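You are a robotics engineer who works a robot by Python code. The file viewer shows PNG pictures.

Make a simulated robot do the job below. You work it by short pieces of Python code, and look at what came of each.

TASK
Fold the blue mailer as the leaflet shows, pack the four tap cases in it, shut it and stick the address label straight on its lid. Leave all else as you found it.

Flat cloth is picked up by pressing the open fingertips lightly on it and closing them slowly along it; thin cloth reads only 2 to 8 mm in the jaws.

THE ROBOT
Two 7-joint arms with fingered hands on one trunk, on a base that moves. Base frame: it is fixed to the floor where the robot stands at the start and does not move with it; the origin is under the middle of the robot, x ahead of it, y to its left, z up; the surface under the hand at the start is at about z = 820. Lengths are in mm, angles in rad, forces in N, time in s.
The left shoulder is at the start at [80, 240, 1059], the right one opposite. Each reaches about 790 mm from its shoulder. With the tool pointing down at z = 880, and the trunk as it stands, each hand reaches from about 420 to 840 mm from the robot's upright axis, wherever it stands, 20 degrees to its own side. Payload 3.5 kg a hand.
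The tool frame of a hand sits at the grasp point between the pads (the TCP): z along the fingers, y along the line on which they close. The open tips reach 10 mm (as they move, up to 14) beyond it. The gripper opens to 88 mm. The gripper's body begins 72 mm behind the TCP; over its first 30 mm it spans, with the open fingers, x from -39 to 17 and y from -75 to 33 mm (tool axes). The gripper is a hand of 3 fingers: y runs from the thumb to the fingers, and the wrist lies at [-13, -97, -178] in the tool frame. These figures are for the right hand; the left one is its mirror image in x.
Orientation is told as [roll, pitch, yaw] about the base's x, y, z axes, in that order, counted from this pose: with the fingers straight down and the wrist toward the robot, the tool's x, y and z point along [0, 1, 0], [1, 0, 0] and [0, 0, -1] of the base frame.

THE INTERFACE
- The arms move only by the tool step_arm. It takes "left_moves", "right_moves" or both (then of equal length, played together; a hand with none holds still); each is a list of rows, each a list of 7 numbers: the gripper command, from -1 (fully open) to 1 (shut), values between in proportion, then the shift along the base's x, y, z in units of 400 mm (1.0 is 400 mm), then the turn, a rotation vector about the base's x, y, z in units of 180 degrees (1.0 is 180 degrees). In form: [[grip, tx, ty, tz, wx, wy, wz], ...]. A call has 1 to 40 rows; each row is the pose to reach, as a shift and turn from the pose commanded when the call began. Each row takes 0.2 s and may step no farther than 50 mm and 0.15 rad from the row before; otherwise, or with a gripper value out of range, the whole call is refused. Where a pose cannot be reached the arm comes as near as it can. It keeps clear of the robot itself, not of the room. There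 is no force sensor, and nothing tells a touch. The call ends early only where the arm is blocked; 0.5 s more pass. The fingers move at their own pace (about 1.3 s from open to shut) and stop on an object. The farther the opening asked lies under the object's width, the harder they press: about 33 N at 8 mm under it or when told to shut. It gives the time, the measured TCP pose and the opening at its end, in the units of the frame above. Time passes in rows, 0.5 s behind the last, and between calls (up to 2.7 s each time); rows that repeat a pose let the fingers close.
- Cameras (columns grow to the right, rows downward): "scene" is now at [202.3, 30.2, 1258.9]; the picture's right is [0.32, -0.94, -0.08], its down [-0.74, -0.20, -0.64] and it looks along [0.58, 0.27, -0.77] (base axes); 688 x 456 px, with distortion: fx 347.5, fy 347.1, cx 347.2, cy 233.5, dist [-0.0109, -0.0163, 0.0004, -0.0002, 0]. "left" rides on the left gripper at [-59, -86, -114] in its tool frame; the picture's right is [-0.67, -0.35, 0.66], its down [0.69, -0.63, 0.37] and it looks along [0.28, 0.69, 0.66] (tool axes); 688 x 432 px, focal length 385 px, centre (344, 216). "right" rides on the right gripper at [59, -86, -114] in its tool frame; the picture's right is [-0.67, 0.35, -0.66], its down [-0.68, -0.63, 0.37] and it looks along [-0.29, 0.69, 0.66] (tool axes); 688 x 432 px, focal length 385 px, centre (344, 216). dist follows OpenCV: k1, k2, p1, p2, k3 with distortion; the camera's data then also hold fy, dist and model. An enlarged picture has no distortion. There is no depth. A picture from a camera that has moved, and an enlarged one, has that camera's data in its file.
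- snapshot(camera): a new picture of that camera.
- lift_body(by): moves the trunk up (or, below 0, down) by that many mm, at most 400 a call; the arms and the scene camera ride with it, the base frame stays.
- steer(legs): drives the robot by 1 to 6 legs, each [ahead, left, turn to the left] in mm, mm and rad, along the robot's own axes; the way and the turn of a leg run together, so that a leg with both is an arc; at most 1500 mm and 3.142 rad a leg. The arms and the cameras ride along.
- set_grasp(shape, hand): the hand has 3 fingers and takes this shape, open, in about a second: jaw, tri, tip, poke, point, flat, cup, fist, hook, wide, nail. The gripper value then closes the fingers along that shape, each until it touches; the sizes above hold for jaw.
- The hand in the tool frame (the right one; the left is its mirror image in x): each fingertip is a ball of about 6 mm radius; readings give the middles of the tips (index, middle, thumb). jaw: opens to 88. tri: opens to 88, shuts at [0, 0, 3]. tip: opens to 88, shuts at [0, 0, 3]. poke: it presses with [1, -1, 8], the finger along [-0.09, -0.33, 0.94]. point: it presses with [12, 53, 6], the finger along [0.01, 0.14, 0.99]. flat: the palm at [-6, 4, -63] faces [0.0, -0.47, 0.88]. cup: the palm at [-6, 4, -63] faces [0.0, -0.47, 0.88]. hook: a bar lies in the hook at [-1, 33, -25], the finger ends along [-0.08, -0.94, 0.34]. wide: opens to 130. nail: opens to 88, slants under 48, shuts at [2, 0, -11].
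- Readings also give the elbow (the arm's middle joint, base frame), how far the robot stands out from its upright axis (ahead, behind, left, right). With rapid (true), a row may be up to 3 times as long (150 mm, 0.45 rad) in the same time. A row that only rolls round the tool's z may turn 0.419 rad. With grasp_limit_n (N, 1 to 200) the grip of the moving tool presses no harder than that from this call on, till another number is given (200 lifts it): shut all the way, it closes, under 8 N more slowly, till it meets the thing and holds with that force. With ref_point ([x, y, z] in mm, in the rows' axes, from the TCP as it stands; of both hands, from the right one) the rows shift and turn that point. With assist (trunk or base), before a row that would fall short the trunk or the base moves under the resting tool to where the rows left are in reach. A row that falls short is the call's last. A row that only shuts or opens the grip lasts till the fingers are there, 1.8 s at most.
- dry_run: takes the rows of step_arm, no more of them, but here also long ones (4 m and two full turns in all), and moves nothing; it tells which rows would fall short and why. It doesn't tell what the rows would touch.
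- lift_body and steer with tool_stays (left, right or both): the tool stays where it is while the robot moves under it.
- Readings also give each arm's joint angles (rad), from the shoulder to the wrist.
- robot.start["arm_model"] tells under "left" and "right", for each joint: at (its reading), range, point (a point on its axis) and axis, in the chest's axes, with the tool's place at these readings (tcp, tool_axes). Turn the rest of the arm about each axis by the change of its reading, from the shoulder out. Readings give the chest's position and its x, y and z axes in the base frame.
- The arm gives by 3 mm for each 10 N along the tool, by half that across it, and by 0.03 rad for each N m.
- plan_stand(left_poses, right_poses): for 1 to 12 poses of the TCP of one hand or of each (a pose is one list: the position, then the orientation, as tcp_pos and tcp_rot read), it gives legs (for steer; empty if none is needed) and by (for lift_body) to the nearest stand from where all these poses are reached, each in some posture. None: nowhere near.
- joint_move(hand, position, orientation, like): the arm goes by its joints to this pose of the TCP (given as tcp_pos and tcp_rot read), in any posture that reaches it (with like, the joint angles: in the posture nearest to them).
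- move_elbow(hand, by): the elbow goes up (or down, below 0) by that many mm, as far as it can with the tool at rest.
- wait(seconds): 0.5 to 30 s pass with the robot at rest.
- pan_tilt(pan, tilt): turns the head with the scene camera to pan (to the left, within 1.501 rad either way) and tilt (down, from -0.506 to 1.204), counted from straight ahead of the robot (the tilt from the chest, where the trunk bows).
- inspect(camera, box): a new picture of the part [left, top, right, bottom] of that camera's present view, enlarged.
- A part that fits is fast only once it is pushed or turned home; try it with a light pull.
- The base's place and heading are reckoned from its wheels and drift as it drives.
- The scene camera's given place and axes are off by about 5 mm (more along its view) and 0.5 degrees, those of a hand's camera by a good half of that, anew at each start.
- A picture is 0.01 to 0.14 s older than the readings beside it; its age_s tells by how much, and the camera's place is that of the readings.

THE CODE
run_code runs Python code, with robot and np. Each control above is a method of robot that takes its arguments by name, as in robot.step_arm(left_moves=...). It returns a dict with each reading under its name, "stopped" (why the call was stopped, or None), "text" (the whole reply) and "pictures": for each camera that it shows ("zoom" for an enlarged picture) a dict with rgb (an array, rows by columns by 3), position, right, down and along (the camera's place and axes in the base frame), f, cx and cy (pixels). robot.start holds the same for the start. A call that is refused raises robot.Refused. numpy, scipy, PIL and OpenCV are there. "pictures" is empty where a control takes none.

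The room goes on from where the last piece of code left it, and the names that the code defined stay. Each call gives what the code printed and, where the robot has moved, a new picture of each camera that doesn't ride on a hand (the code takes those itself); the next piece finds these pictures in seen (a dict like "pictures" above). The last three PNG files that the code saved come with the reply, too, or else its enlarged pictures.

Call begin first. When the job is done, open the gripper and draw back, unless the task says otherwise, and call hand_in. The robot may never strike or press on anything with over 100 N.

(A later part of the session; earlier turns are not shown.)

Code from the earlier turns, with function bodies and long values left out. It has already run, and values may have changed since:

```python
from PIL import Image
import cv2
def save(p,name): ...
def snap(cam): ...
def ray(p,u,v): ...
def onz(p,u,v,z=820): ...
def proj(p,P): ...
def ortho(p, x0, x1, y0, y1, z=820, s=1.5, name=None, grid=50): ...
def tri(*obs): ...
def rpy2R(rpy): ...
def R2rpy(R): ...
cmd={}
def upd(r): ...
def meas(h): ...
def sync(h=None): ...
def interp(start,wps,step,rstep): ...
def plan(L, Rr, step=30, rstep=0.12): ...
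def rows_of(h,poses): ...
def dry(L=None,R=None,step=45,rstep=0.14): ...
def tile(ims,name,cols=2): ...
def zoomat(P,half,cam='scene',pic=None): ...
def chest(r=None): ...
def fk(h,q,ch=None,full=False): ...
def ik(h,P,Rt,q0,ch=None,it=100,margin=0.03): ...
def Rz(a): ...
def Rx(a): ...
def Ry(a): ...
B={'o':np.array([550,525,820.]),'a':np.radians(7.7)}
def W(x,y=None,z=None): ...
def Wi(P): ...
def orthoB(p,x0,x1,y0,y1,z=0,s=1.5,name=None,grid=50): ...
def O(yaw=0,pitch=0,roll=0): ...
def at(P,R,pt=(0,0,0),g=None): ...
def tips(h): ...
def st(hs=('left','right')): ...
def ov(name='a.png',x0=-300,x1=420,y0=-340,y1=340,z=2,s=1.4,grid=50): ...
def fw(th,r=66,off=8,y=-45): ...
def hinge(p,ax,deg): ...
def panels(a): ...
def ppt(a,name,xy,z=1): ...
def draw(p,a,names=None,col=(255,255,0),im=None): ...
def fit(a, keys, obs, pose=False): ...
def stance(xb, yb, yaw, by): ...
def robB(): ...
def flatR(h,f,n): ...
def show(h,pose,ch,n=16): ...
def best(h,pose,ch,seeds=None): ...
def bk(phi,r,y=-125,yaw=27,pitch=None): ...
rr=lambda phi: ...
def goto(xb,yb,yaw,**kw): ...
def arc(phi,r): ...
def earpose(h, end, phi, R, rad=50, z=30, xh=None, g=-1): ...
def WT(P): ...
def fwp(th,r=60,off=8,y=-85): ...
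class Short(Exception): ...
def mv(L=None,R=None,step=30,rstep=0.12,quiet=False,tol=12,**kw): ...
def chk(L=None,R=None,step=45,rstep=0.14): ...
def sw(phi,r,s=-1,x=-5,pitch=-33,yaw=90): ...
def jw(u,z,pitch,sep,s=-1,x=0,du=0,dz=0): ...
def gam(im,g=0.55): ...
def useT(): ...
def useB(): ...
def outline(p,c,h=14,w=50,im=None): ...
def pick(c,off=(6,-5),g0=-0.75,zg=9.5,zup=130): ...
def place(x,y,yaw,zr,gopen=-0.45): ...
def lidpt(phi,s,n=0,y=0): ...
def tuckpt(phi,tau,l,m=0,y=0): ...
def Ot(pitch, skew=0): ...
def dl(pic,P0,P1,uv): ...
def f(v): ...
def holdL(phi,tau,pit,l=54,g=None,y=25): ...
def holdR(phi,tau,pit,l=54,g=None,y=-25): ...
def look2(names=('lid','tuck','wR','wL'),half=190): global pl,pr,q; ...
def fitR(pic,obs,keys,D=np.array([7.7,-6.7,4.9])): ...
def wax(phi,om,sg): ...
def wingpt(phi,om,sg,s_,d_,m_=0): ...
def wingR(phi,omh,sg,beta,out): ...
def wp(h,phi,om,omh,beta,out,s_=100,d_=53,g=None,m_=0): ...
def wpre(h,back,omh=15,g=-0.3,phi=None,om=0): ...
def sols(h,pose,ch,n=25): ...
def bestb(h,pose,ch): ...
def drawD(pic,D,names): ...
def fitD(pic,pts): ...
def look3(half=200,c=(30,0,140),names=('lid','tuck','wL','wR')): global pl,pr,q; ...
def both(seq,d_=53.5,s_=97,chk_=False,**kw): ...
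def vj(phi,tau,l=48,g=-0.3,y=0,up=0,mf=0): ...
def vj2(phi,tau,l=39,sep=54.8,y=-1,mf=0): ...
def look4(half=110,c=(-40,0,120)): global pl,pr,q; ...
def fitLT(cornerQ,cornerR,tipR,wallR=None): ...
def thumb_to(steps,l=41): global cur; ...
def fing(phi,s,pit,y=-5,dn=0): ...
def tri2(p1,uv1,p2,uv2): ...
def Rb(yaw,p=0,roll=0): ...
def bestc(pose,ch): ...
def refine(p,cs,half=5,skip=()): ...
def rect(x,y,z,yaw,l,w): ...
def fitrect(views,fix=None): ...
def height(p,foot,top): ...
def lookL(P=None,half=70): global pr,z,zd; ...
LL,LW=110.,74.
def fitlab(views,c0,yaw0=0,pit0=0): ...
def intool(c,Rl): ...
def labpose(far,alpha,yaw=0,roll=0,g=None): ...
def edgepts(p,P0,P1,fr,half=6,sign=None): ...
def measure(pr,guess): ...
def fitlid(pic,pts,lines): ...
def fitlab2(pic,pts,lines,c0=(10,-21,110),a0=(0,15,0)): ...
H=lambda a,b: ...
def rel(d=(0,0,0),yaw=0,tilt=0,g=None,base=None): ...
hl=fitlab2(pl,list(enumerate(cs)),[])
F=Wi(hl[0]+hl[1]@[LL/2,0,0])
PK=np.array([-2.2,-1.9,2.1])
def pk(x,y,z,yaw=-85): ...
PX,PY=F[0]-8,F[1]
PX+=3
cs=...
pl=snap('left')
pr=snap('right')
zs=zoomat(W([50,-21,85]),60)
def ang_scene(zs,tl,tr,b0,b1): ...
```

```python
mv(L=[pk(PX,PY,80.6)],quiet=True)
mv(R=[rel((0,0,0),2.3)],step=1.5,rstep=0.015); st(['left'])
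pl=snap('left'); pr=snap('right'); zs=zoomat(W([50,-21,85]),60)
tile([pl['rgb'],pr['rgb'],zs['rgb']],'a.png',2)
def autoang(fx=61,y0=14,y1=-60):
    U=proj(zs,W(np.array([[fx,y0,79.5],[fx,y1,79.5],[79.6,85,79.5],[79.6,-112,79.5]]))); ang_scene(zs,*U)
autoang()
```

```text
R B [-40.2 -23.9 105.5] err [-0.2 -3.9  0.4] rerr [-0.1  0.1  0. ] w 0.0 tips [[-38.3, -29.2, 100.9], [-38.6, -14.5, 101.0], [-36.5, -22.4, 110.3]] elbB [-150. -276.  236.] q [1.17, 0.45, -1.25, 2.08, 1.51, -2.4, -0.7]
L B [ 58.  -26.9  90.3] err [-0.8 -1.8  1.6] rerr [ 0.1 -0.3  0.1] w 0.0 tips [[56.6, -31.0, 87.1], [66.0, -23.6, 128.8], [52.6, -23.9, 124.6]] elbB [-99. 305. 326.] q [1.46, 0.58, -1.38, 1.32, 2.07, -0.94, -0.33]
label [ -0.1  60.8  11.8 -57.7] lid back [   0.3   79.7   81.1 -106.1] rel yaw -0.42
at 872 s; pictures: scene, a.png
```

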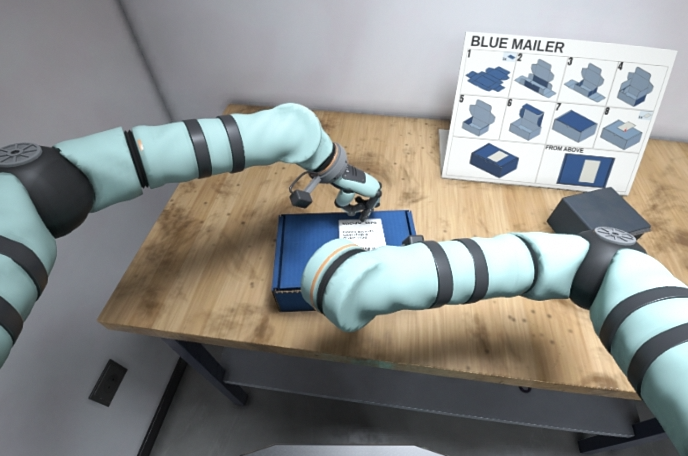

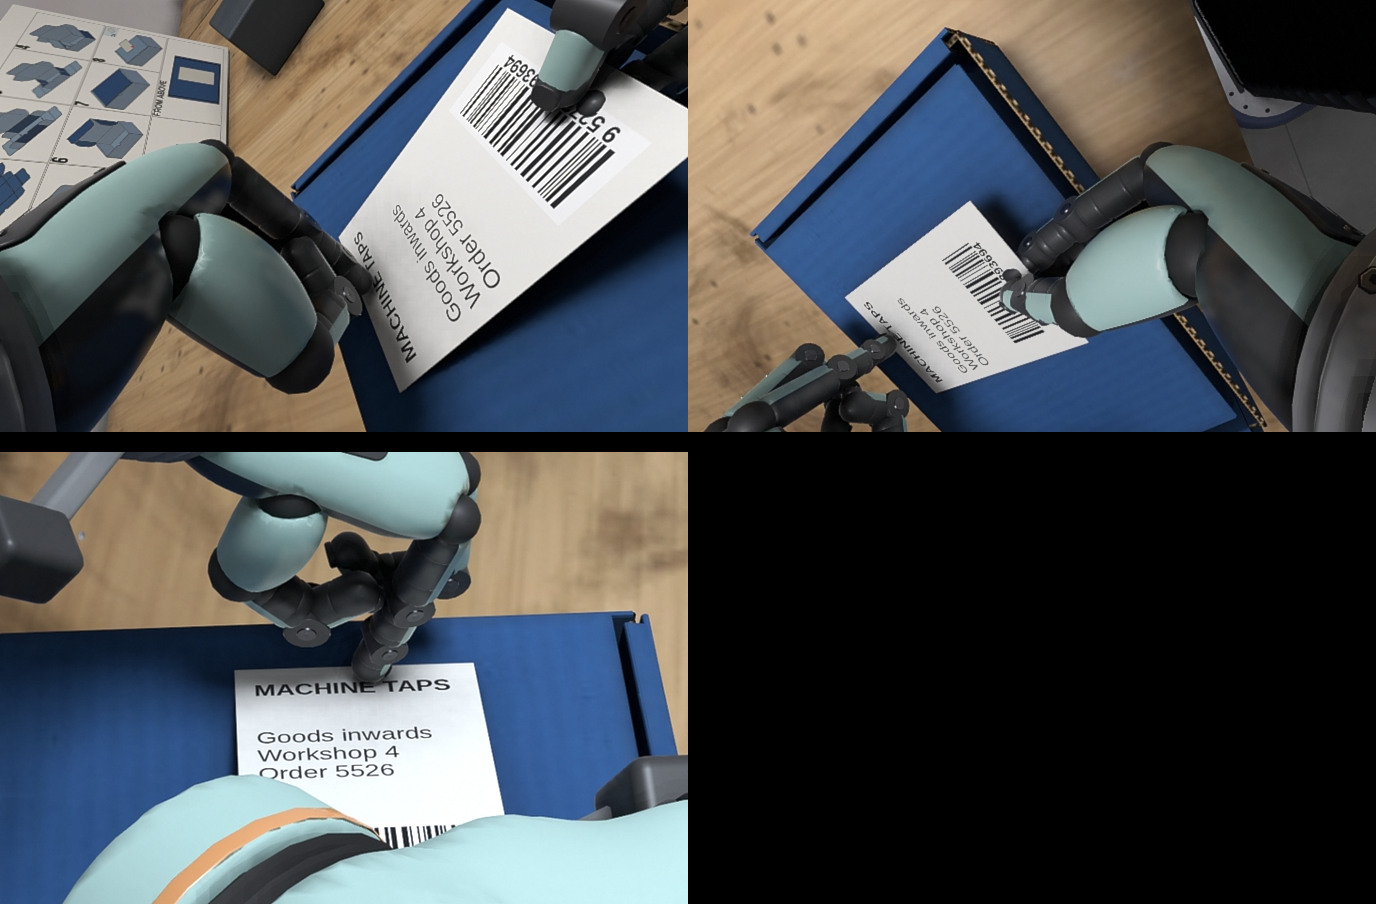

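```python
mv(L=[pk(PX,PY-2,79.3)],quiet=True)
P,R,_=cmd['right']
mv(R=[(P+[0,0,1],R,0.85),(P+[0,0,2],R,0.7)],grasp_limit_n=200); upd(robot.wait(seconds=0.6)); st()
pl=snap('left'); pr=snap('right'); zs=zoomat(W([50,-21,85]),60)
tile([pl['rgb'],pr['rgb'],zs['rgb']],'a.png',2); autoang()
```

```text
R B [-39.  -23.8 108.7] err [ 1.  -3.8  1.6] rerr [-0.1  0.1 -0.1] w 2.6 tips [[-37.8, -30.3, 101.0], [-38.1, -15.0, 100.4], [-32.6, -22.9, 116.0]] elbB [-148. -279.  237.] q [1.18, 0.45, -1.25, 2.08, 1.52, -2.4, -0.7]
L B [ 58.3 -26.9  89.8] err [-0.4  0.2  2.4] rerr [ 0.1 -0.3  0.1] w 0.0 tips [[55.5, -25.6, 88.3], [66.3, -23.6, 128.3], [52.9, -23.9, 124.1]] elbB [-100.  302.  325.] q [1.46, 0.58, -1.38, 1.31, 2.07, -0.94, -0.33]
R B [-39.4 -24.2 108.6] err [ 0.7 -4.2  1.5] rerr [-0.   0.1 -0.1] w 11.8 tips [[-40.5, -31.0, 96.2], [-41.4, -17.5, 96.3], [-31.8, -22.8, 119.9]] elbB [-148. -278.  238.] q [1.18, 0.45, -1.25, 2.08, 1.52, -2.4, -0.7]
label [ -0.   60.3  11.8 -57.7] lid back [   0.3   79.2   81.  -106.1] rel yaw -0.31
at 874 s; pictures: scene, a.png
```

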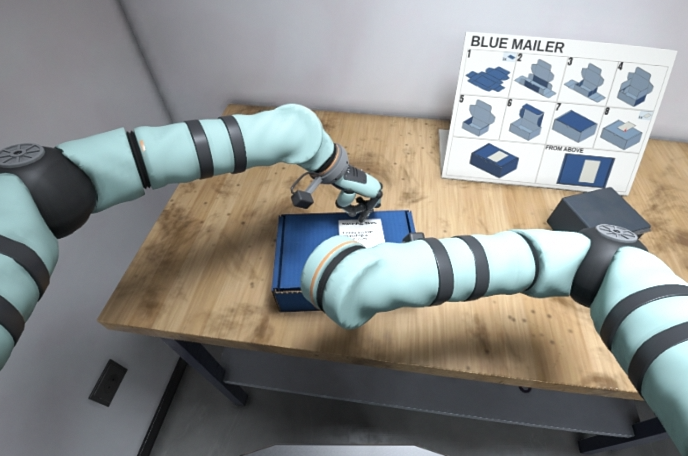

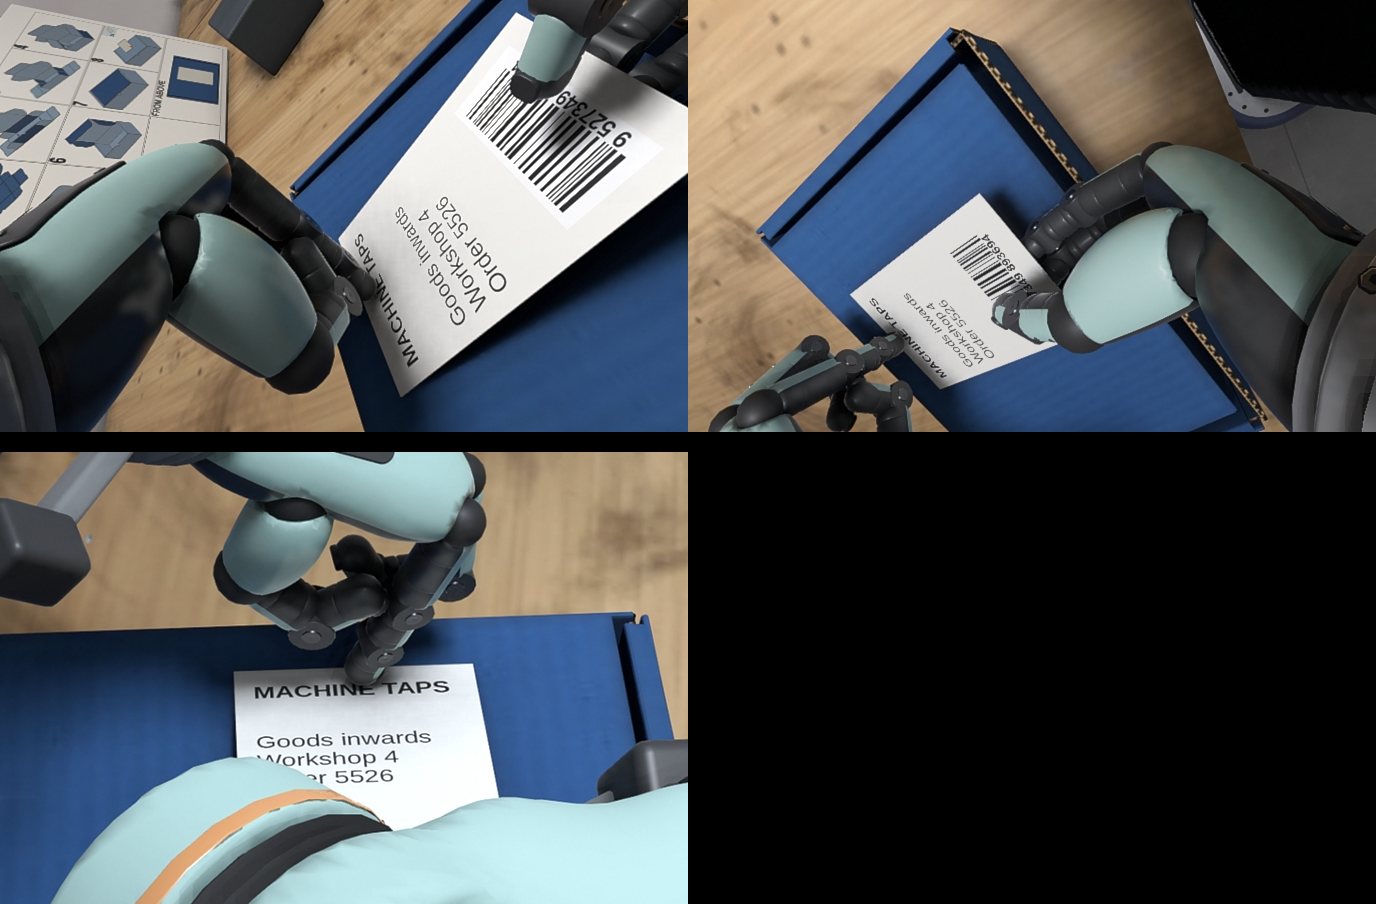

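```python
P,R,_=cmd['right']; ex=Rz(B['a'])@[1,0,0]
mv(R=[(P-10*ex+[0,0,-1],R,None),(P-24*ex+[0,0,-1],R,None)],step=3); upd(robot.wait(seconds=0.5)); st(['left'])
pl=snap('left'); pr=snap('right'); zs=zoomat(W([50,-21,85]),60)
tile([pl['rgb'],pr['rgb'],zs['rgb']],'a.png',2); autoang()
```

```text
R B [-63.  -22.2 106.9] err [ 1.1 -2.2  0.8] rerr [ 0.1 -0.   0. ] w 14.0 tips [[-64.3, -29.2, 95.3], [-64.4, -15.1, 92.3], [-55.4, -20.7, 118.2]] elbB [-146. -277.  241.] q [1.21, 0.45, -1.31, 2.15, 1.58, -2.45, -0.56]
L B [ 58.2 -27.6  87.3] err [-0.6 -0.5 -0.1] rerr [ 0.2 -0.3  0.1] w 0.0 tips [[56.2, -25.7, 85.3], [66.2, -24.4, 125.8], [52.8, -24.7, 121.6]] elbB [-100.  301.  324.] q [1.46, 0.58, -1.39, 1.31, 2.07, -0.94, -0.33]
label [ -0.   60.1  11.8 -57.7] lid back [   0.2   79.1   81.  -106. ] rel yaw -0.27
at 877 s; pictures: scene, a.png
```

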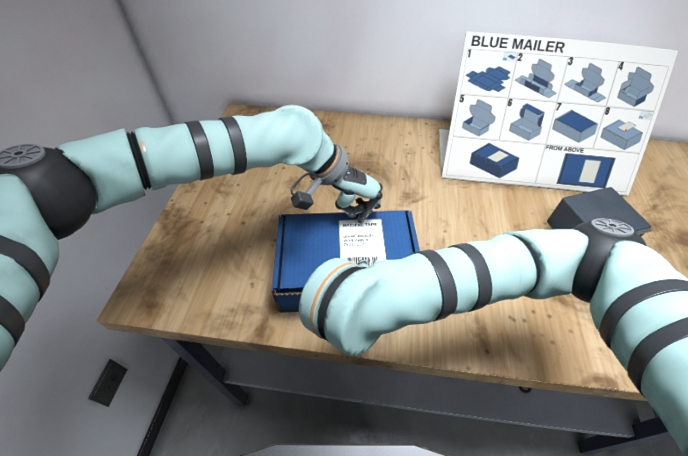

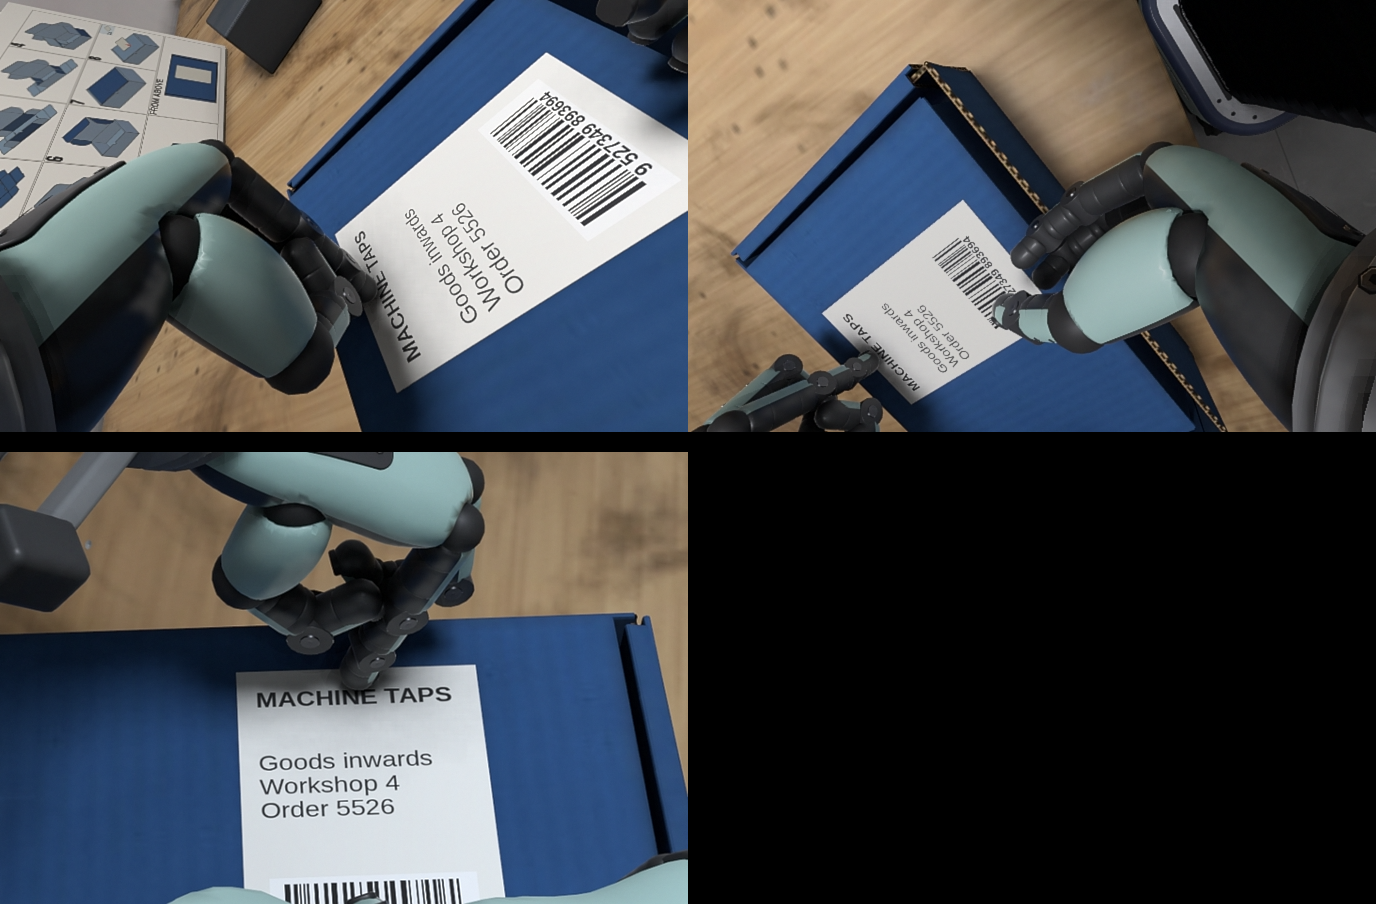

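```python
P,R,_=cmd['right']
R1=[(P-5*ex+[0,0,35],R,0.3),at([0,-200,190],Rb(5,25),g=-0.6)]
chk(R=R1); mv(R=R1,step=20)
def zl(x): return 79.2-(56-x)*0.026
def press(x,y,dz=4,t=1.0):
    mv(L=[pk(x,y,zl(x)+10),pk(x,y,zl(x)+2)],step=20,quiet=True)
    mv(L=[pk(x,y,zl(x)-dz)],step=2.5,quiet=True); upd(robot.wait(seconds=t)); print((x,y),'err',(Wi(meas('left')[0])-Wi(cmd['left'][0])).round(1))
    mv(L=[pk(x,y,zl(x)+2),pk(x,y,zl(x)+10)],step=5,quiet=True)
mv(L=[pk(PX,PY-2,75.5)],step=2); upd(robot.wait(seconds=1.0))
mv(L=[pk(PX,PY-2,81),pk(PX,PY-2,90)],step=5,quiet=True)
press(5,-24,4.5,2.0)
zs=zoomat(W([5,-10,80]),90); save(zs,'a.png'); autoang()
```

```text
R B [  -1.3 -201.5  189.2] err [-1.3 -1.5 -0.8] rerr [ 0.  -0.2 -0.1] w 71.7 tips [[-14.7, -207.4, 150.5], [-15.1, -193.1, 151.2], [18.2, -199.6, 225.7]] elbB [-244. -451.  274.] q [0.9, 1.05, -0.64, 2.29, 1.65, -2.01, -1.41]
L B [ 58.8 -29.3  86.1] err [ 0.  -2.2  2.5] rerr [ 0.2 -0.3  0.1] w 0.0 tips [[57.4, -26.3, 84.5], [66.8, -26.1, 124.6], [53.4, -26.4, 120.4]] elbB [-100.  303.  323.] q [1.45, 0.57, -1.38, 1.3, 2.07, -0.94, -0.33]
(5, -24) err [-2.1 -1.4  3.7]
label [ -1.7  60.3  11.8 -57.9] lid back [   0.2   79.3   81.1 -106. ] rel yaw -1.93
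at 889 s; pictures: scene, a.png
```

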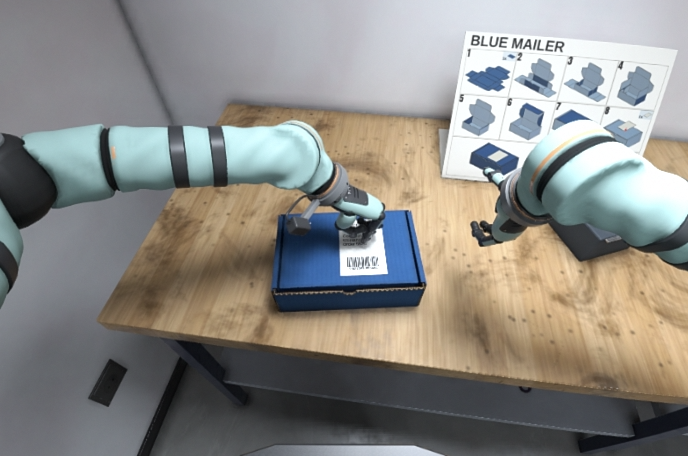

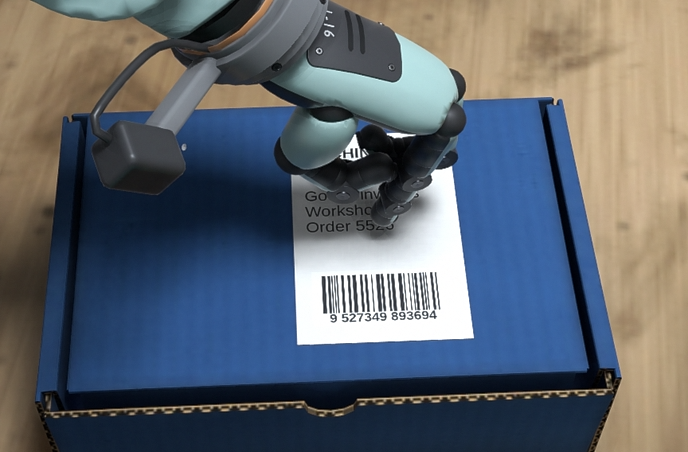

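```python
for x,y in ((-40,-24),(-40,3),(-15,3),(20,3),(50,3),(50,-50),(20,-50),(-15,-50),(-40,-50),(-15,-24),(28,-24)):
    press(x,y,4,0.6)
mv(L=[pk(28,20,140),pk(20,170,170)],step=25)
zs=zoomat(W([5,-5,80]),90); save(zs,'a.png')
def labnow():
    global zs
    zs=zoomat(W([5,-20,80]),70)
    g=proj(zs,W(np.array([[60,14,79],[60,-60,79],[-50,-60,76.2],[-50,14,76.2]]))); cs=refine(zs,g,half=9)
    X=np.array([Wi(onz(zs,*c,821.7+z_)) for c,z_ in zip(cs,(79,79,76.2,76.2))]); d=(X[0]+X[1]-X[2]-X[3])
    print(X[:,:2].round(1).tolist(),'centre',X.mean(0)[:2].round(1),'yaw',np.degrees(np.arctan2(d[1],d[0])).round(2)); autoang(); return X
X0=labnow()
```

```text
(-40, -24) err [-1.1 -1.4  3. ]
(-40, 3) err [-1.8  0.2  4. ]
(-15, 3) err [ 0.3 -0.9  3.7]
(20, 3) err [ 0.7 -0.6  3.2]
(50, 3) err [-0.7 -2.1  3.5]
(50, -50) err [ 0.6 -1.1  3.4]
(20, -50) err [-0.8 -1.7  4.8]
(-15, -50) err [-0.4 -0.8  4.1]
(-40, -50) err [-1.4 -0.9  3.3]
(-15, -24) err [-0.9 -0.8  4.6]
(28, -24) err [-0.5 -0.9  4.2]
L B [ 21.1 169.  177.7] err [-1.3  0.7 -0.4] rerr [0.2 0.  0. ] w 0.0 tips [[19.5, 169.1, 174.9], [29.3, 172.2, 216.2], [15.3, 172.1, 211.5]] elbB [-181.  465.  393.] q [1.44, 1.23, -1.3, 1.76, 2.38, -1.1, -0.48]
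[[60.4, 13.7], [60.4, -61.2], [-52.2, -61.3], [-52.3, 13.6]] centre [  4.1 -23.8] yaw 0.07
label [  0.1  60.   11.9 -57.6] lid back [   0.2   79.1   81.1 -106. ] rel yaw -0.17
at 935 s; pictures: scene, a.png
```

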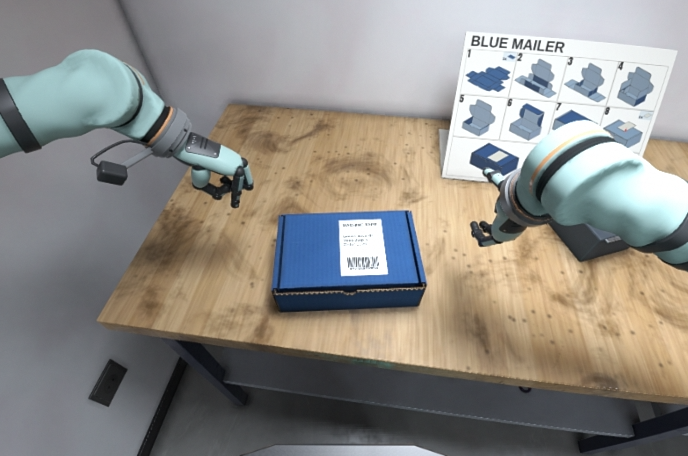

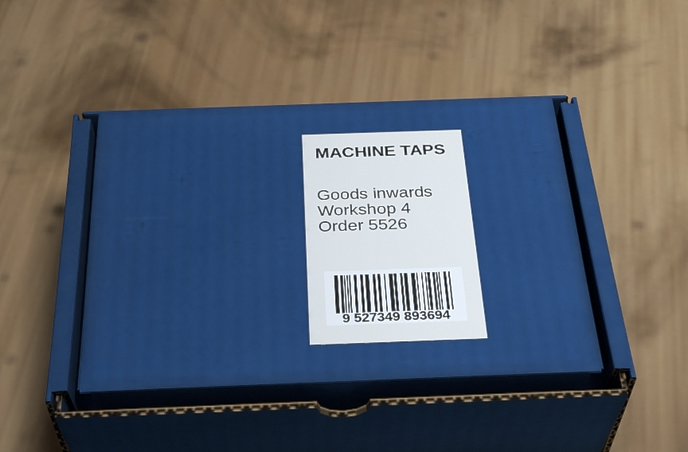

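```python
def lidnow():
    z_=zoomat(W([5,0,80]),100); from scipy.ndimage import map_coordinates
    return z_
Z0=lidnow()
mv(L=[pk(15,20,135),pk(7,-24,95),pk(7,-24,zl(7)+2)],step=25,quiet=True)
mv(L=[pk(7,-24,zl(7)-1.8)],step=2)
mv(L=[pk(7,-14,zl(7)-1.8)],step=2)
mv(L=[pk(7,-14,zl(7)+12),pk(15,20,135),pk(20,170,170)],step=20,quiet=True)
X1=labnow(); print((X1-X0)[:,:2].round(1).tolist())
Z1=lidnow()
d=cv2.absdiff(np.array(Z0['rgb']),np.array(Z1['rgb']))
tile([Z1['rgb'],np.clip(d.astype(int)*3,0,255).astype(np.uint8)],'a.png',2)
```

```text
L B [  8.9 -27.7  86.1] err [-0.5 -2.   1.9] rerr [0.2 0.  0. ] w 0.0 tips [[6.8, -27.3, 84.0], [17.2, -24.5, 124.6], [3.1, -24.6, 119.9]] elbB [-101.  324.  346.] q [1.51, 0.66, -1.5, 1.56, 1.94, -0.79, -0.15]
L B [ 10.1 -17.   85.4] err [ 0.8 -1.3  1.2] rerr [0.1 0.  0. ] w 0.0 tips [[8.0, -16.7, 83.3], [18.4, -13.7, 123.9], [4.3, -13.8, 119.2]] elbB [-103.  334.  346.] q [1.5, 0.69, -1.5, 1.58, 1.95, -0.79, -0.17]
[[60.3, 13.6], [60.3, -61.4], [-52.3, -61.4], [-52.3, 13.4]] centre [  4.  -23.9] yaw 0.06
label [  0.   59.9  11.8 -57.7] lid back [   0.2   78.9   81.  -106. ] rel yaw -0.18
[[-0.1, -0.1], [-0.1, -0.1], [-0.1, -0.1], [-0.0, -0.1]]
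at 944 s; pictures: scene, a.png
```

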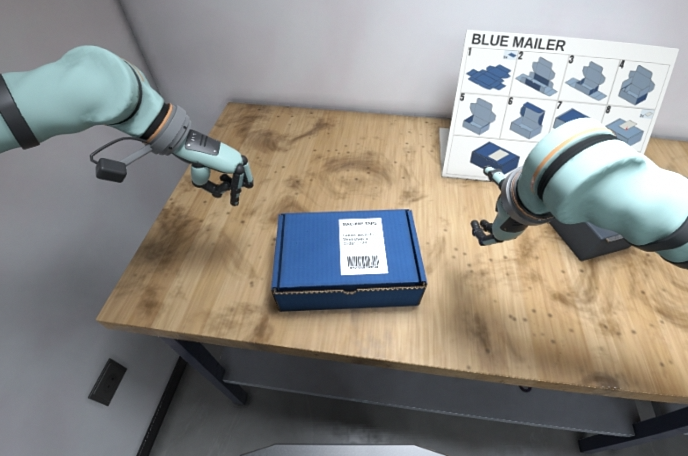

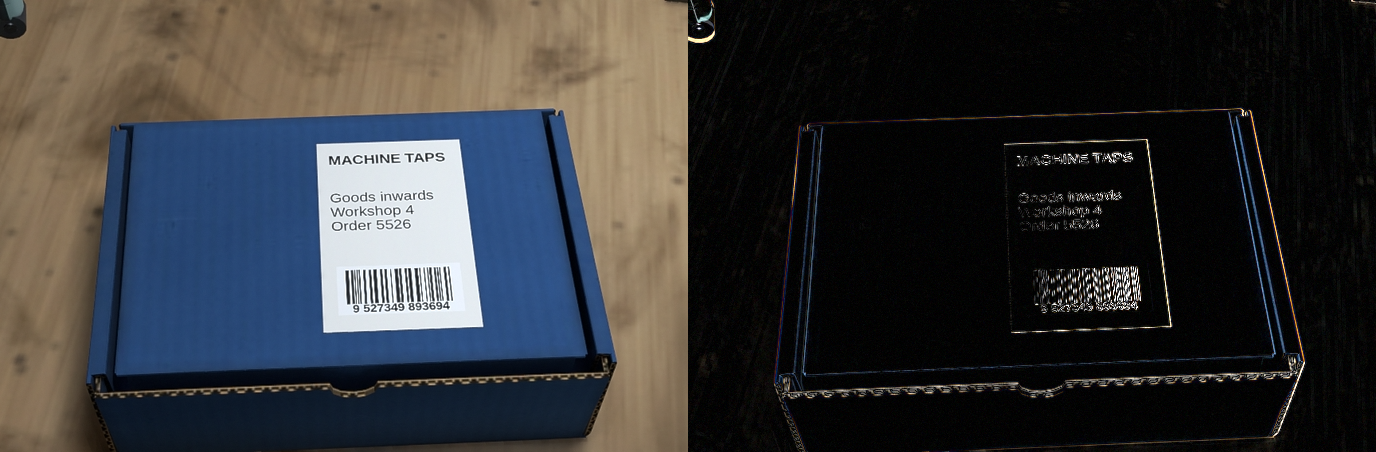

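```python
L1=[at([-30,250,220],O(-75))]; chk(L=L1); mv(L=L1,quiet=True)
r=upd(robot.set_grasp(shape='jaw',hand='left')); cmd['left'][2]=-1
R1=[at([0,-260,240],Rb(10,50,50),g=-1),at([-50,-330,240],O(70,-5),g=-1)]
chk(R=R1); mv(R=R1)
upd(robot.wait(seconds=10)); st()
zb=zoomat(W([0,0,60]),95); pl=snap('left'); pr=snap('right')
X2=labnow()
upd(robot.pan_tilt(pan=-0.35,tilt=0.65))
useT(); zd=zoomat(W([130,-520,80]),150); p=snap('scene')
print('dispenser foot expected px',proj(zd,W(np.array([[108,-513,0],[11.5,-558,0]]))).round()); useB()
tile([zb['rgb'],zd['rgb'],pl['rgb'],pr['rgb']],'a.png',2)
```

```text
R B [ -48.9 -331.4  240.6] err [ 1.1 -1.4  0.6] rerr [ 0.2  0.  -0.2] w 85.1 tips [[-36.8, -284.3, 242.6], [-21.8, -288.2, 242.5], [-65.9, -379.1, 235.2]] elbB [-355. -513.  383.] q [0.7, 1.62, -0.45, 1.79, 2.66, -1.4, -0.55]
L B [-30.3 249.9 220.4] err [-0.3 -0.1  0.4] rerr [ 0.   0.1 -0.1] w 86.9 tips [[-23.0, 205.1, 216.3], [-9.1, 203.7, 217.1], [-42.5, 298.5, 219.0]] elbB [-272.  519.  430.] q [1.43, 1.61, -1.28, 2.01, 2.46, -1.08, -0.42]
R B [ -48.7 -331.4  240.5] err [ 1.3 -1.4  0.5] rerr [ 0.2 -0.1 -0. ] w 85.1 tips [[-36.7, -284.2, 242.5], [-21.7, -288.1, 242.4], [-65.5, -379.1, 235.1]] elbB [-355. -513.  383.] q [0.7, 1.62, -0.45, 1.79, 2.66, -1.41, -0.55]
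[[60.3, 13.5], [60.4, -61.4], [-52.2, -61.4], [-52.2, 13.4]] centre [  4.1 -24. ] yaw 0.06
label [  0.   59.9  11.8 -57.7] lid back [   0.2   79.    81.  -106. ] rel yaw -0.19
dispenser foot expected px [[327. 301.]
 [408. 367.]]
at 962 s; pictures: scene, a.png
```

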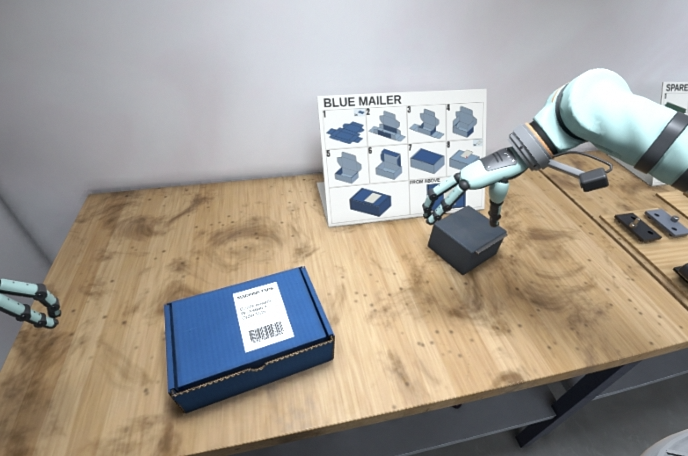

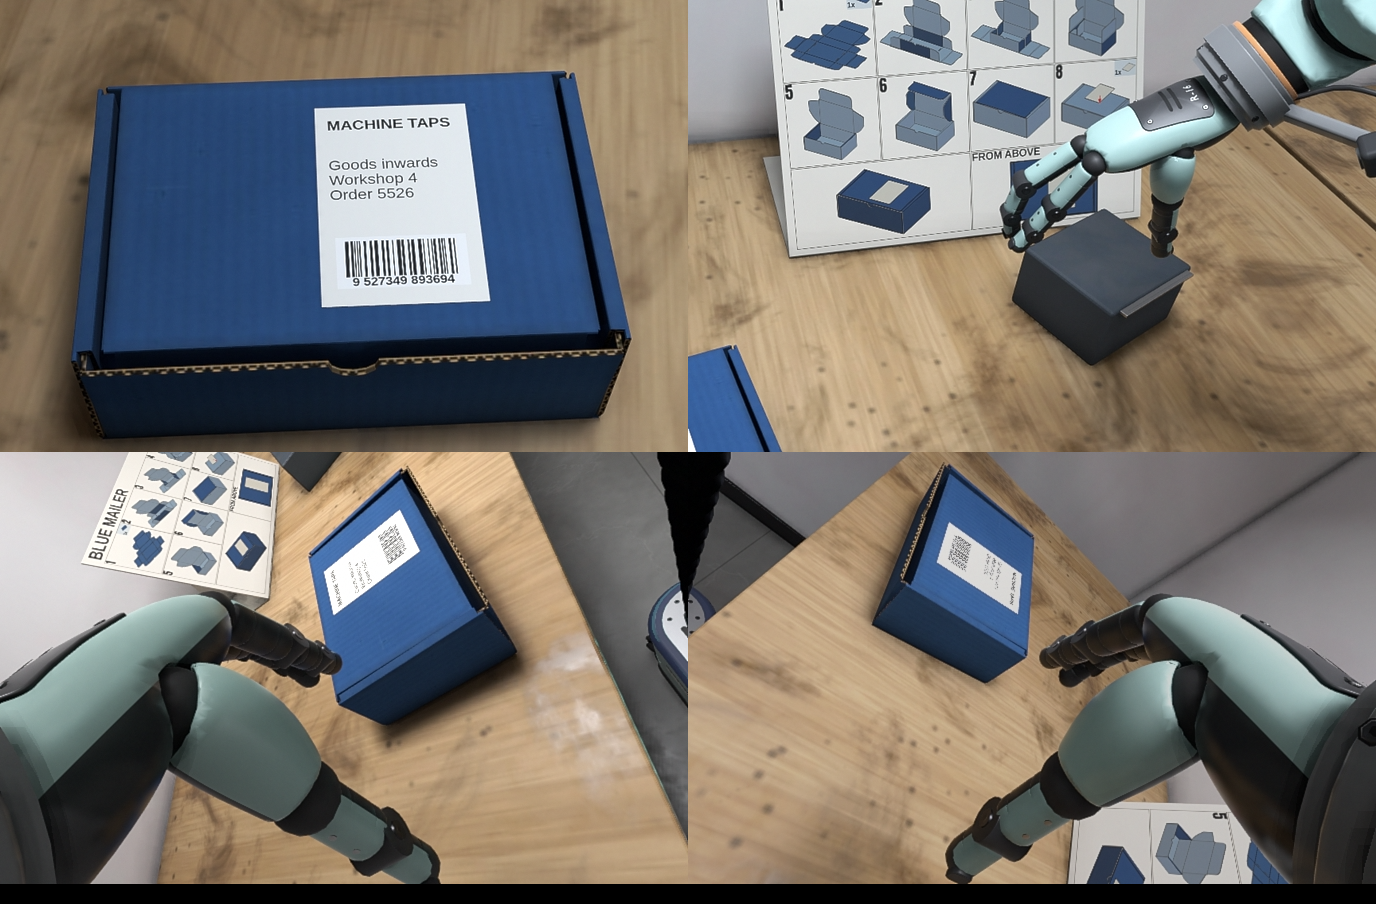

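Request:
hand_in()

```text
Handed in.
```

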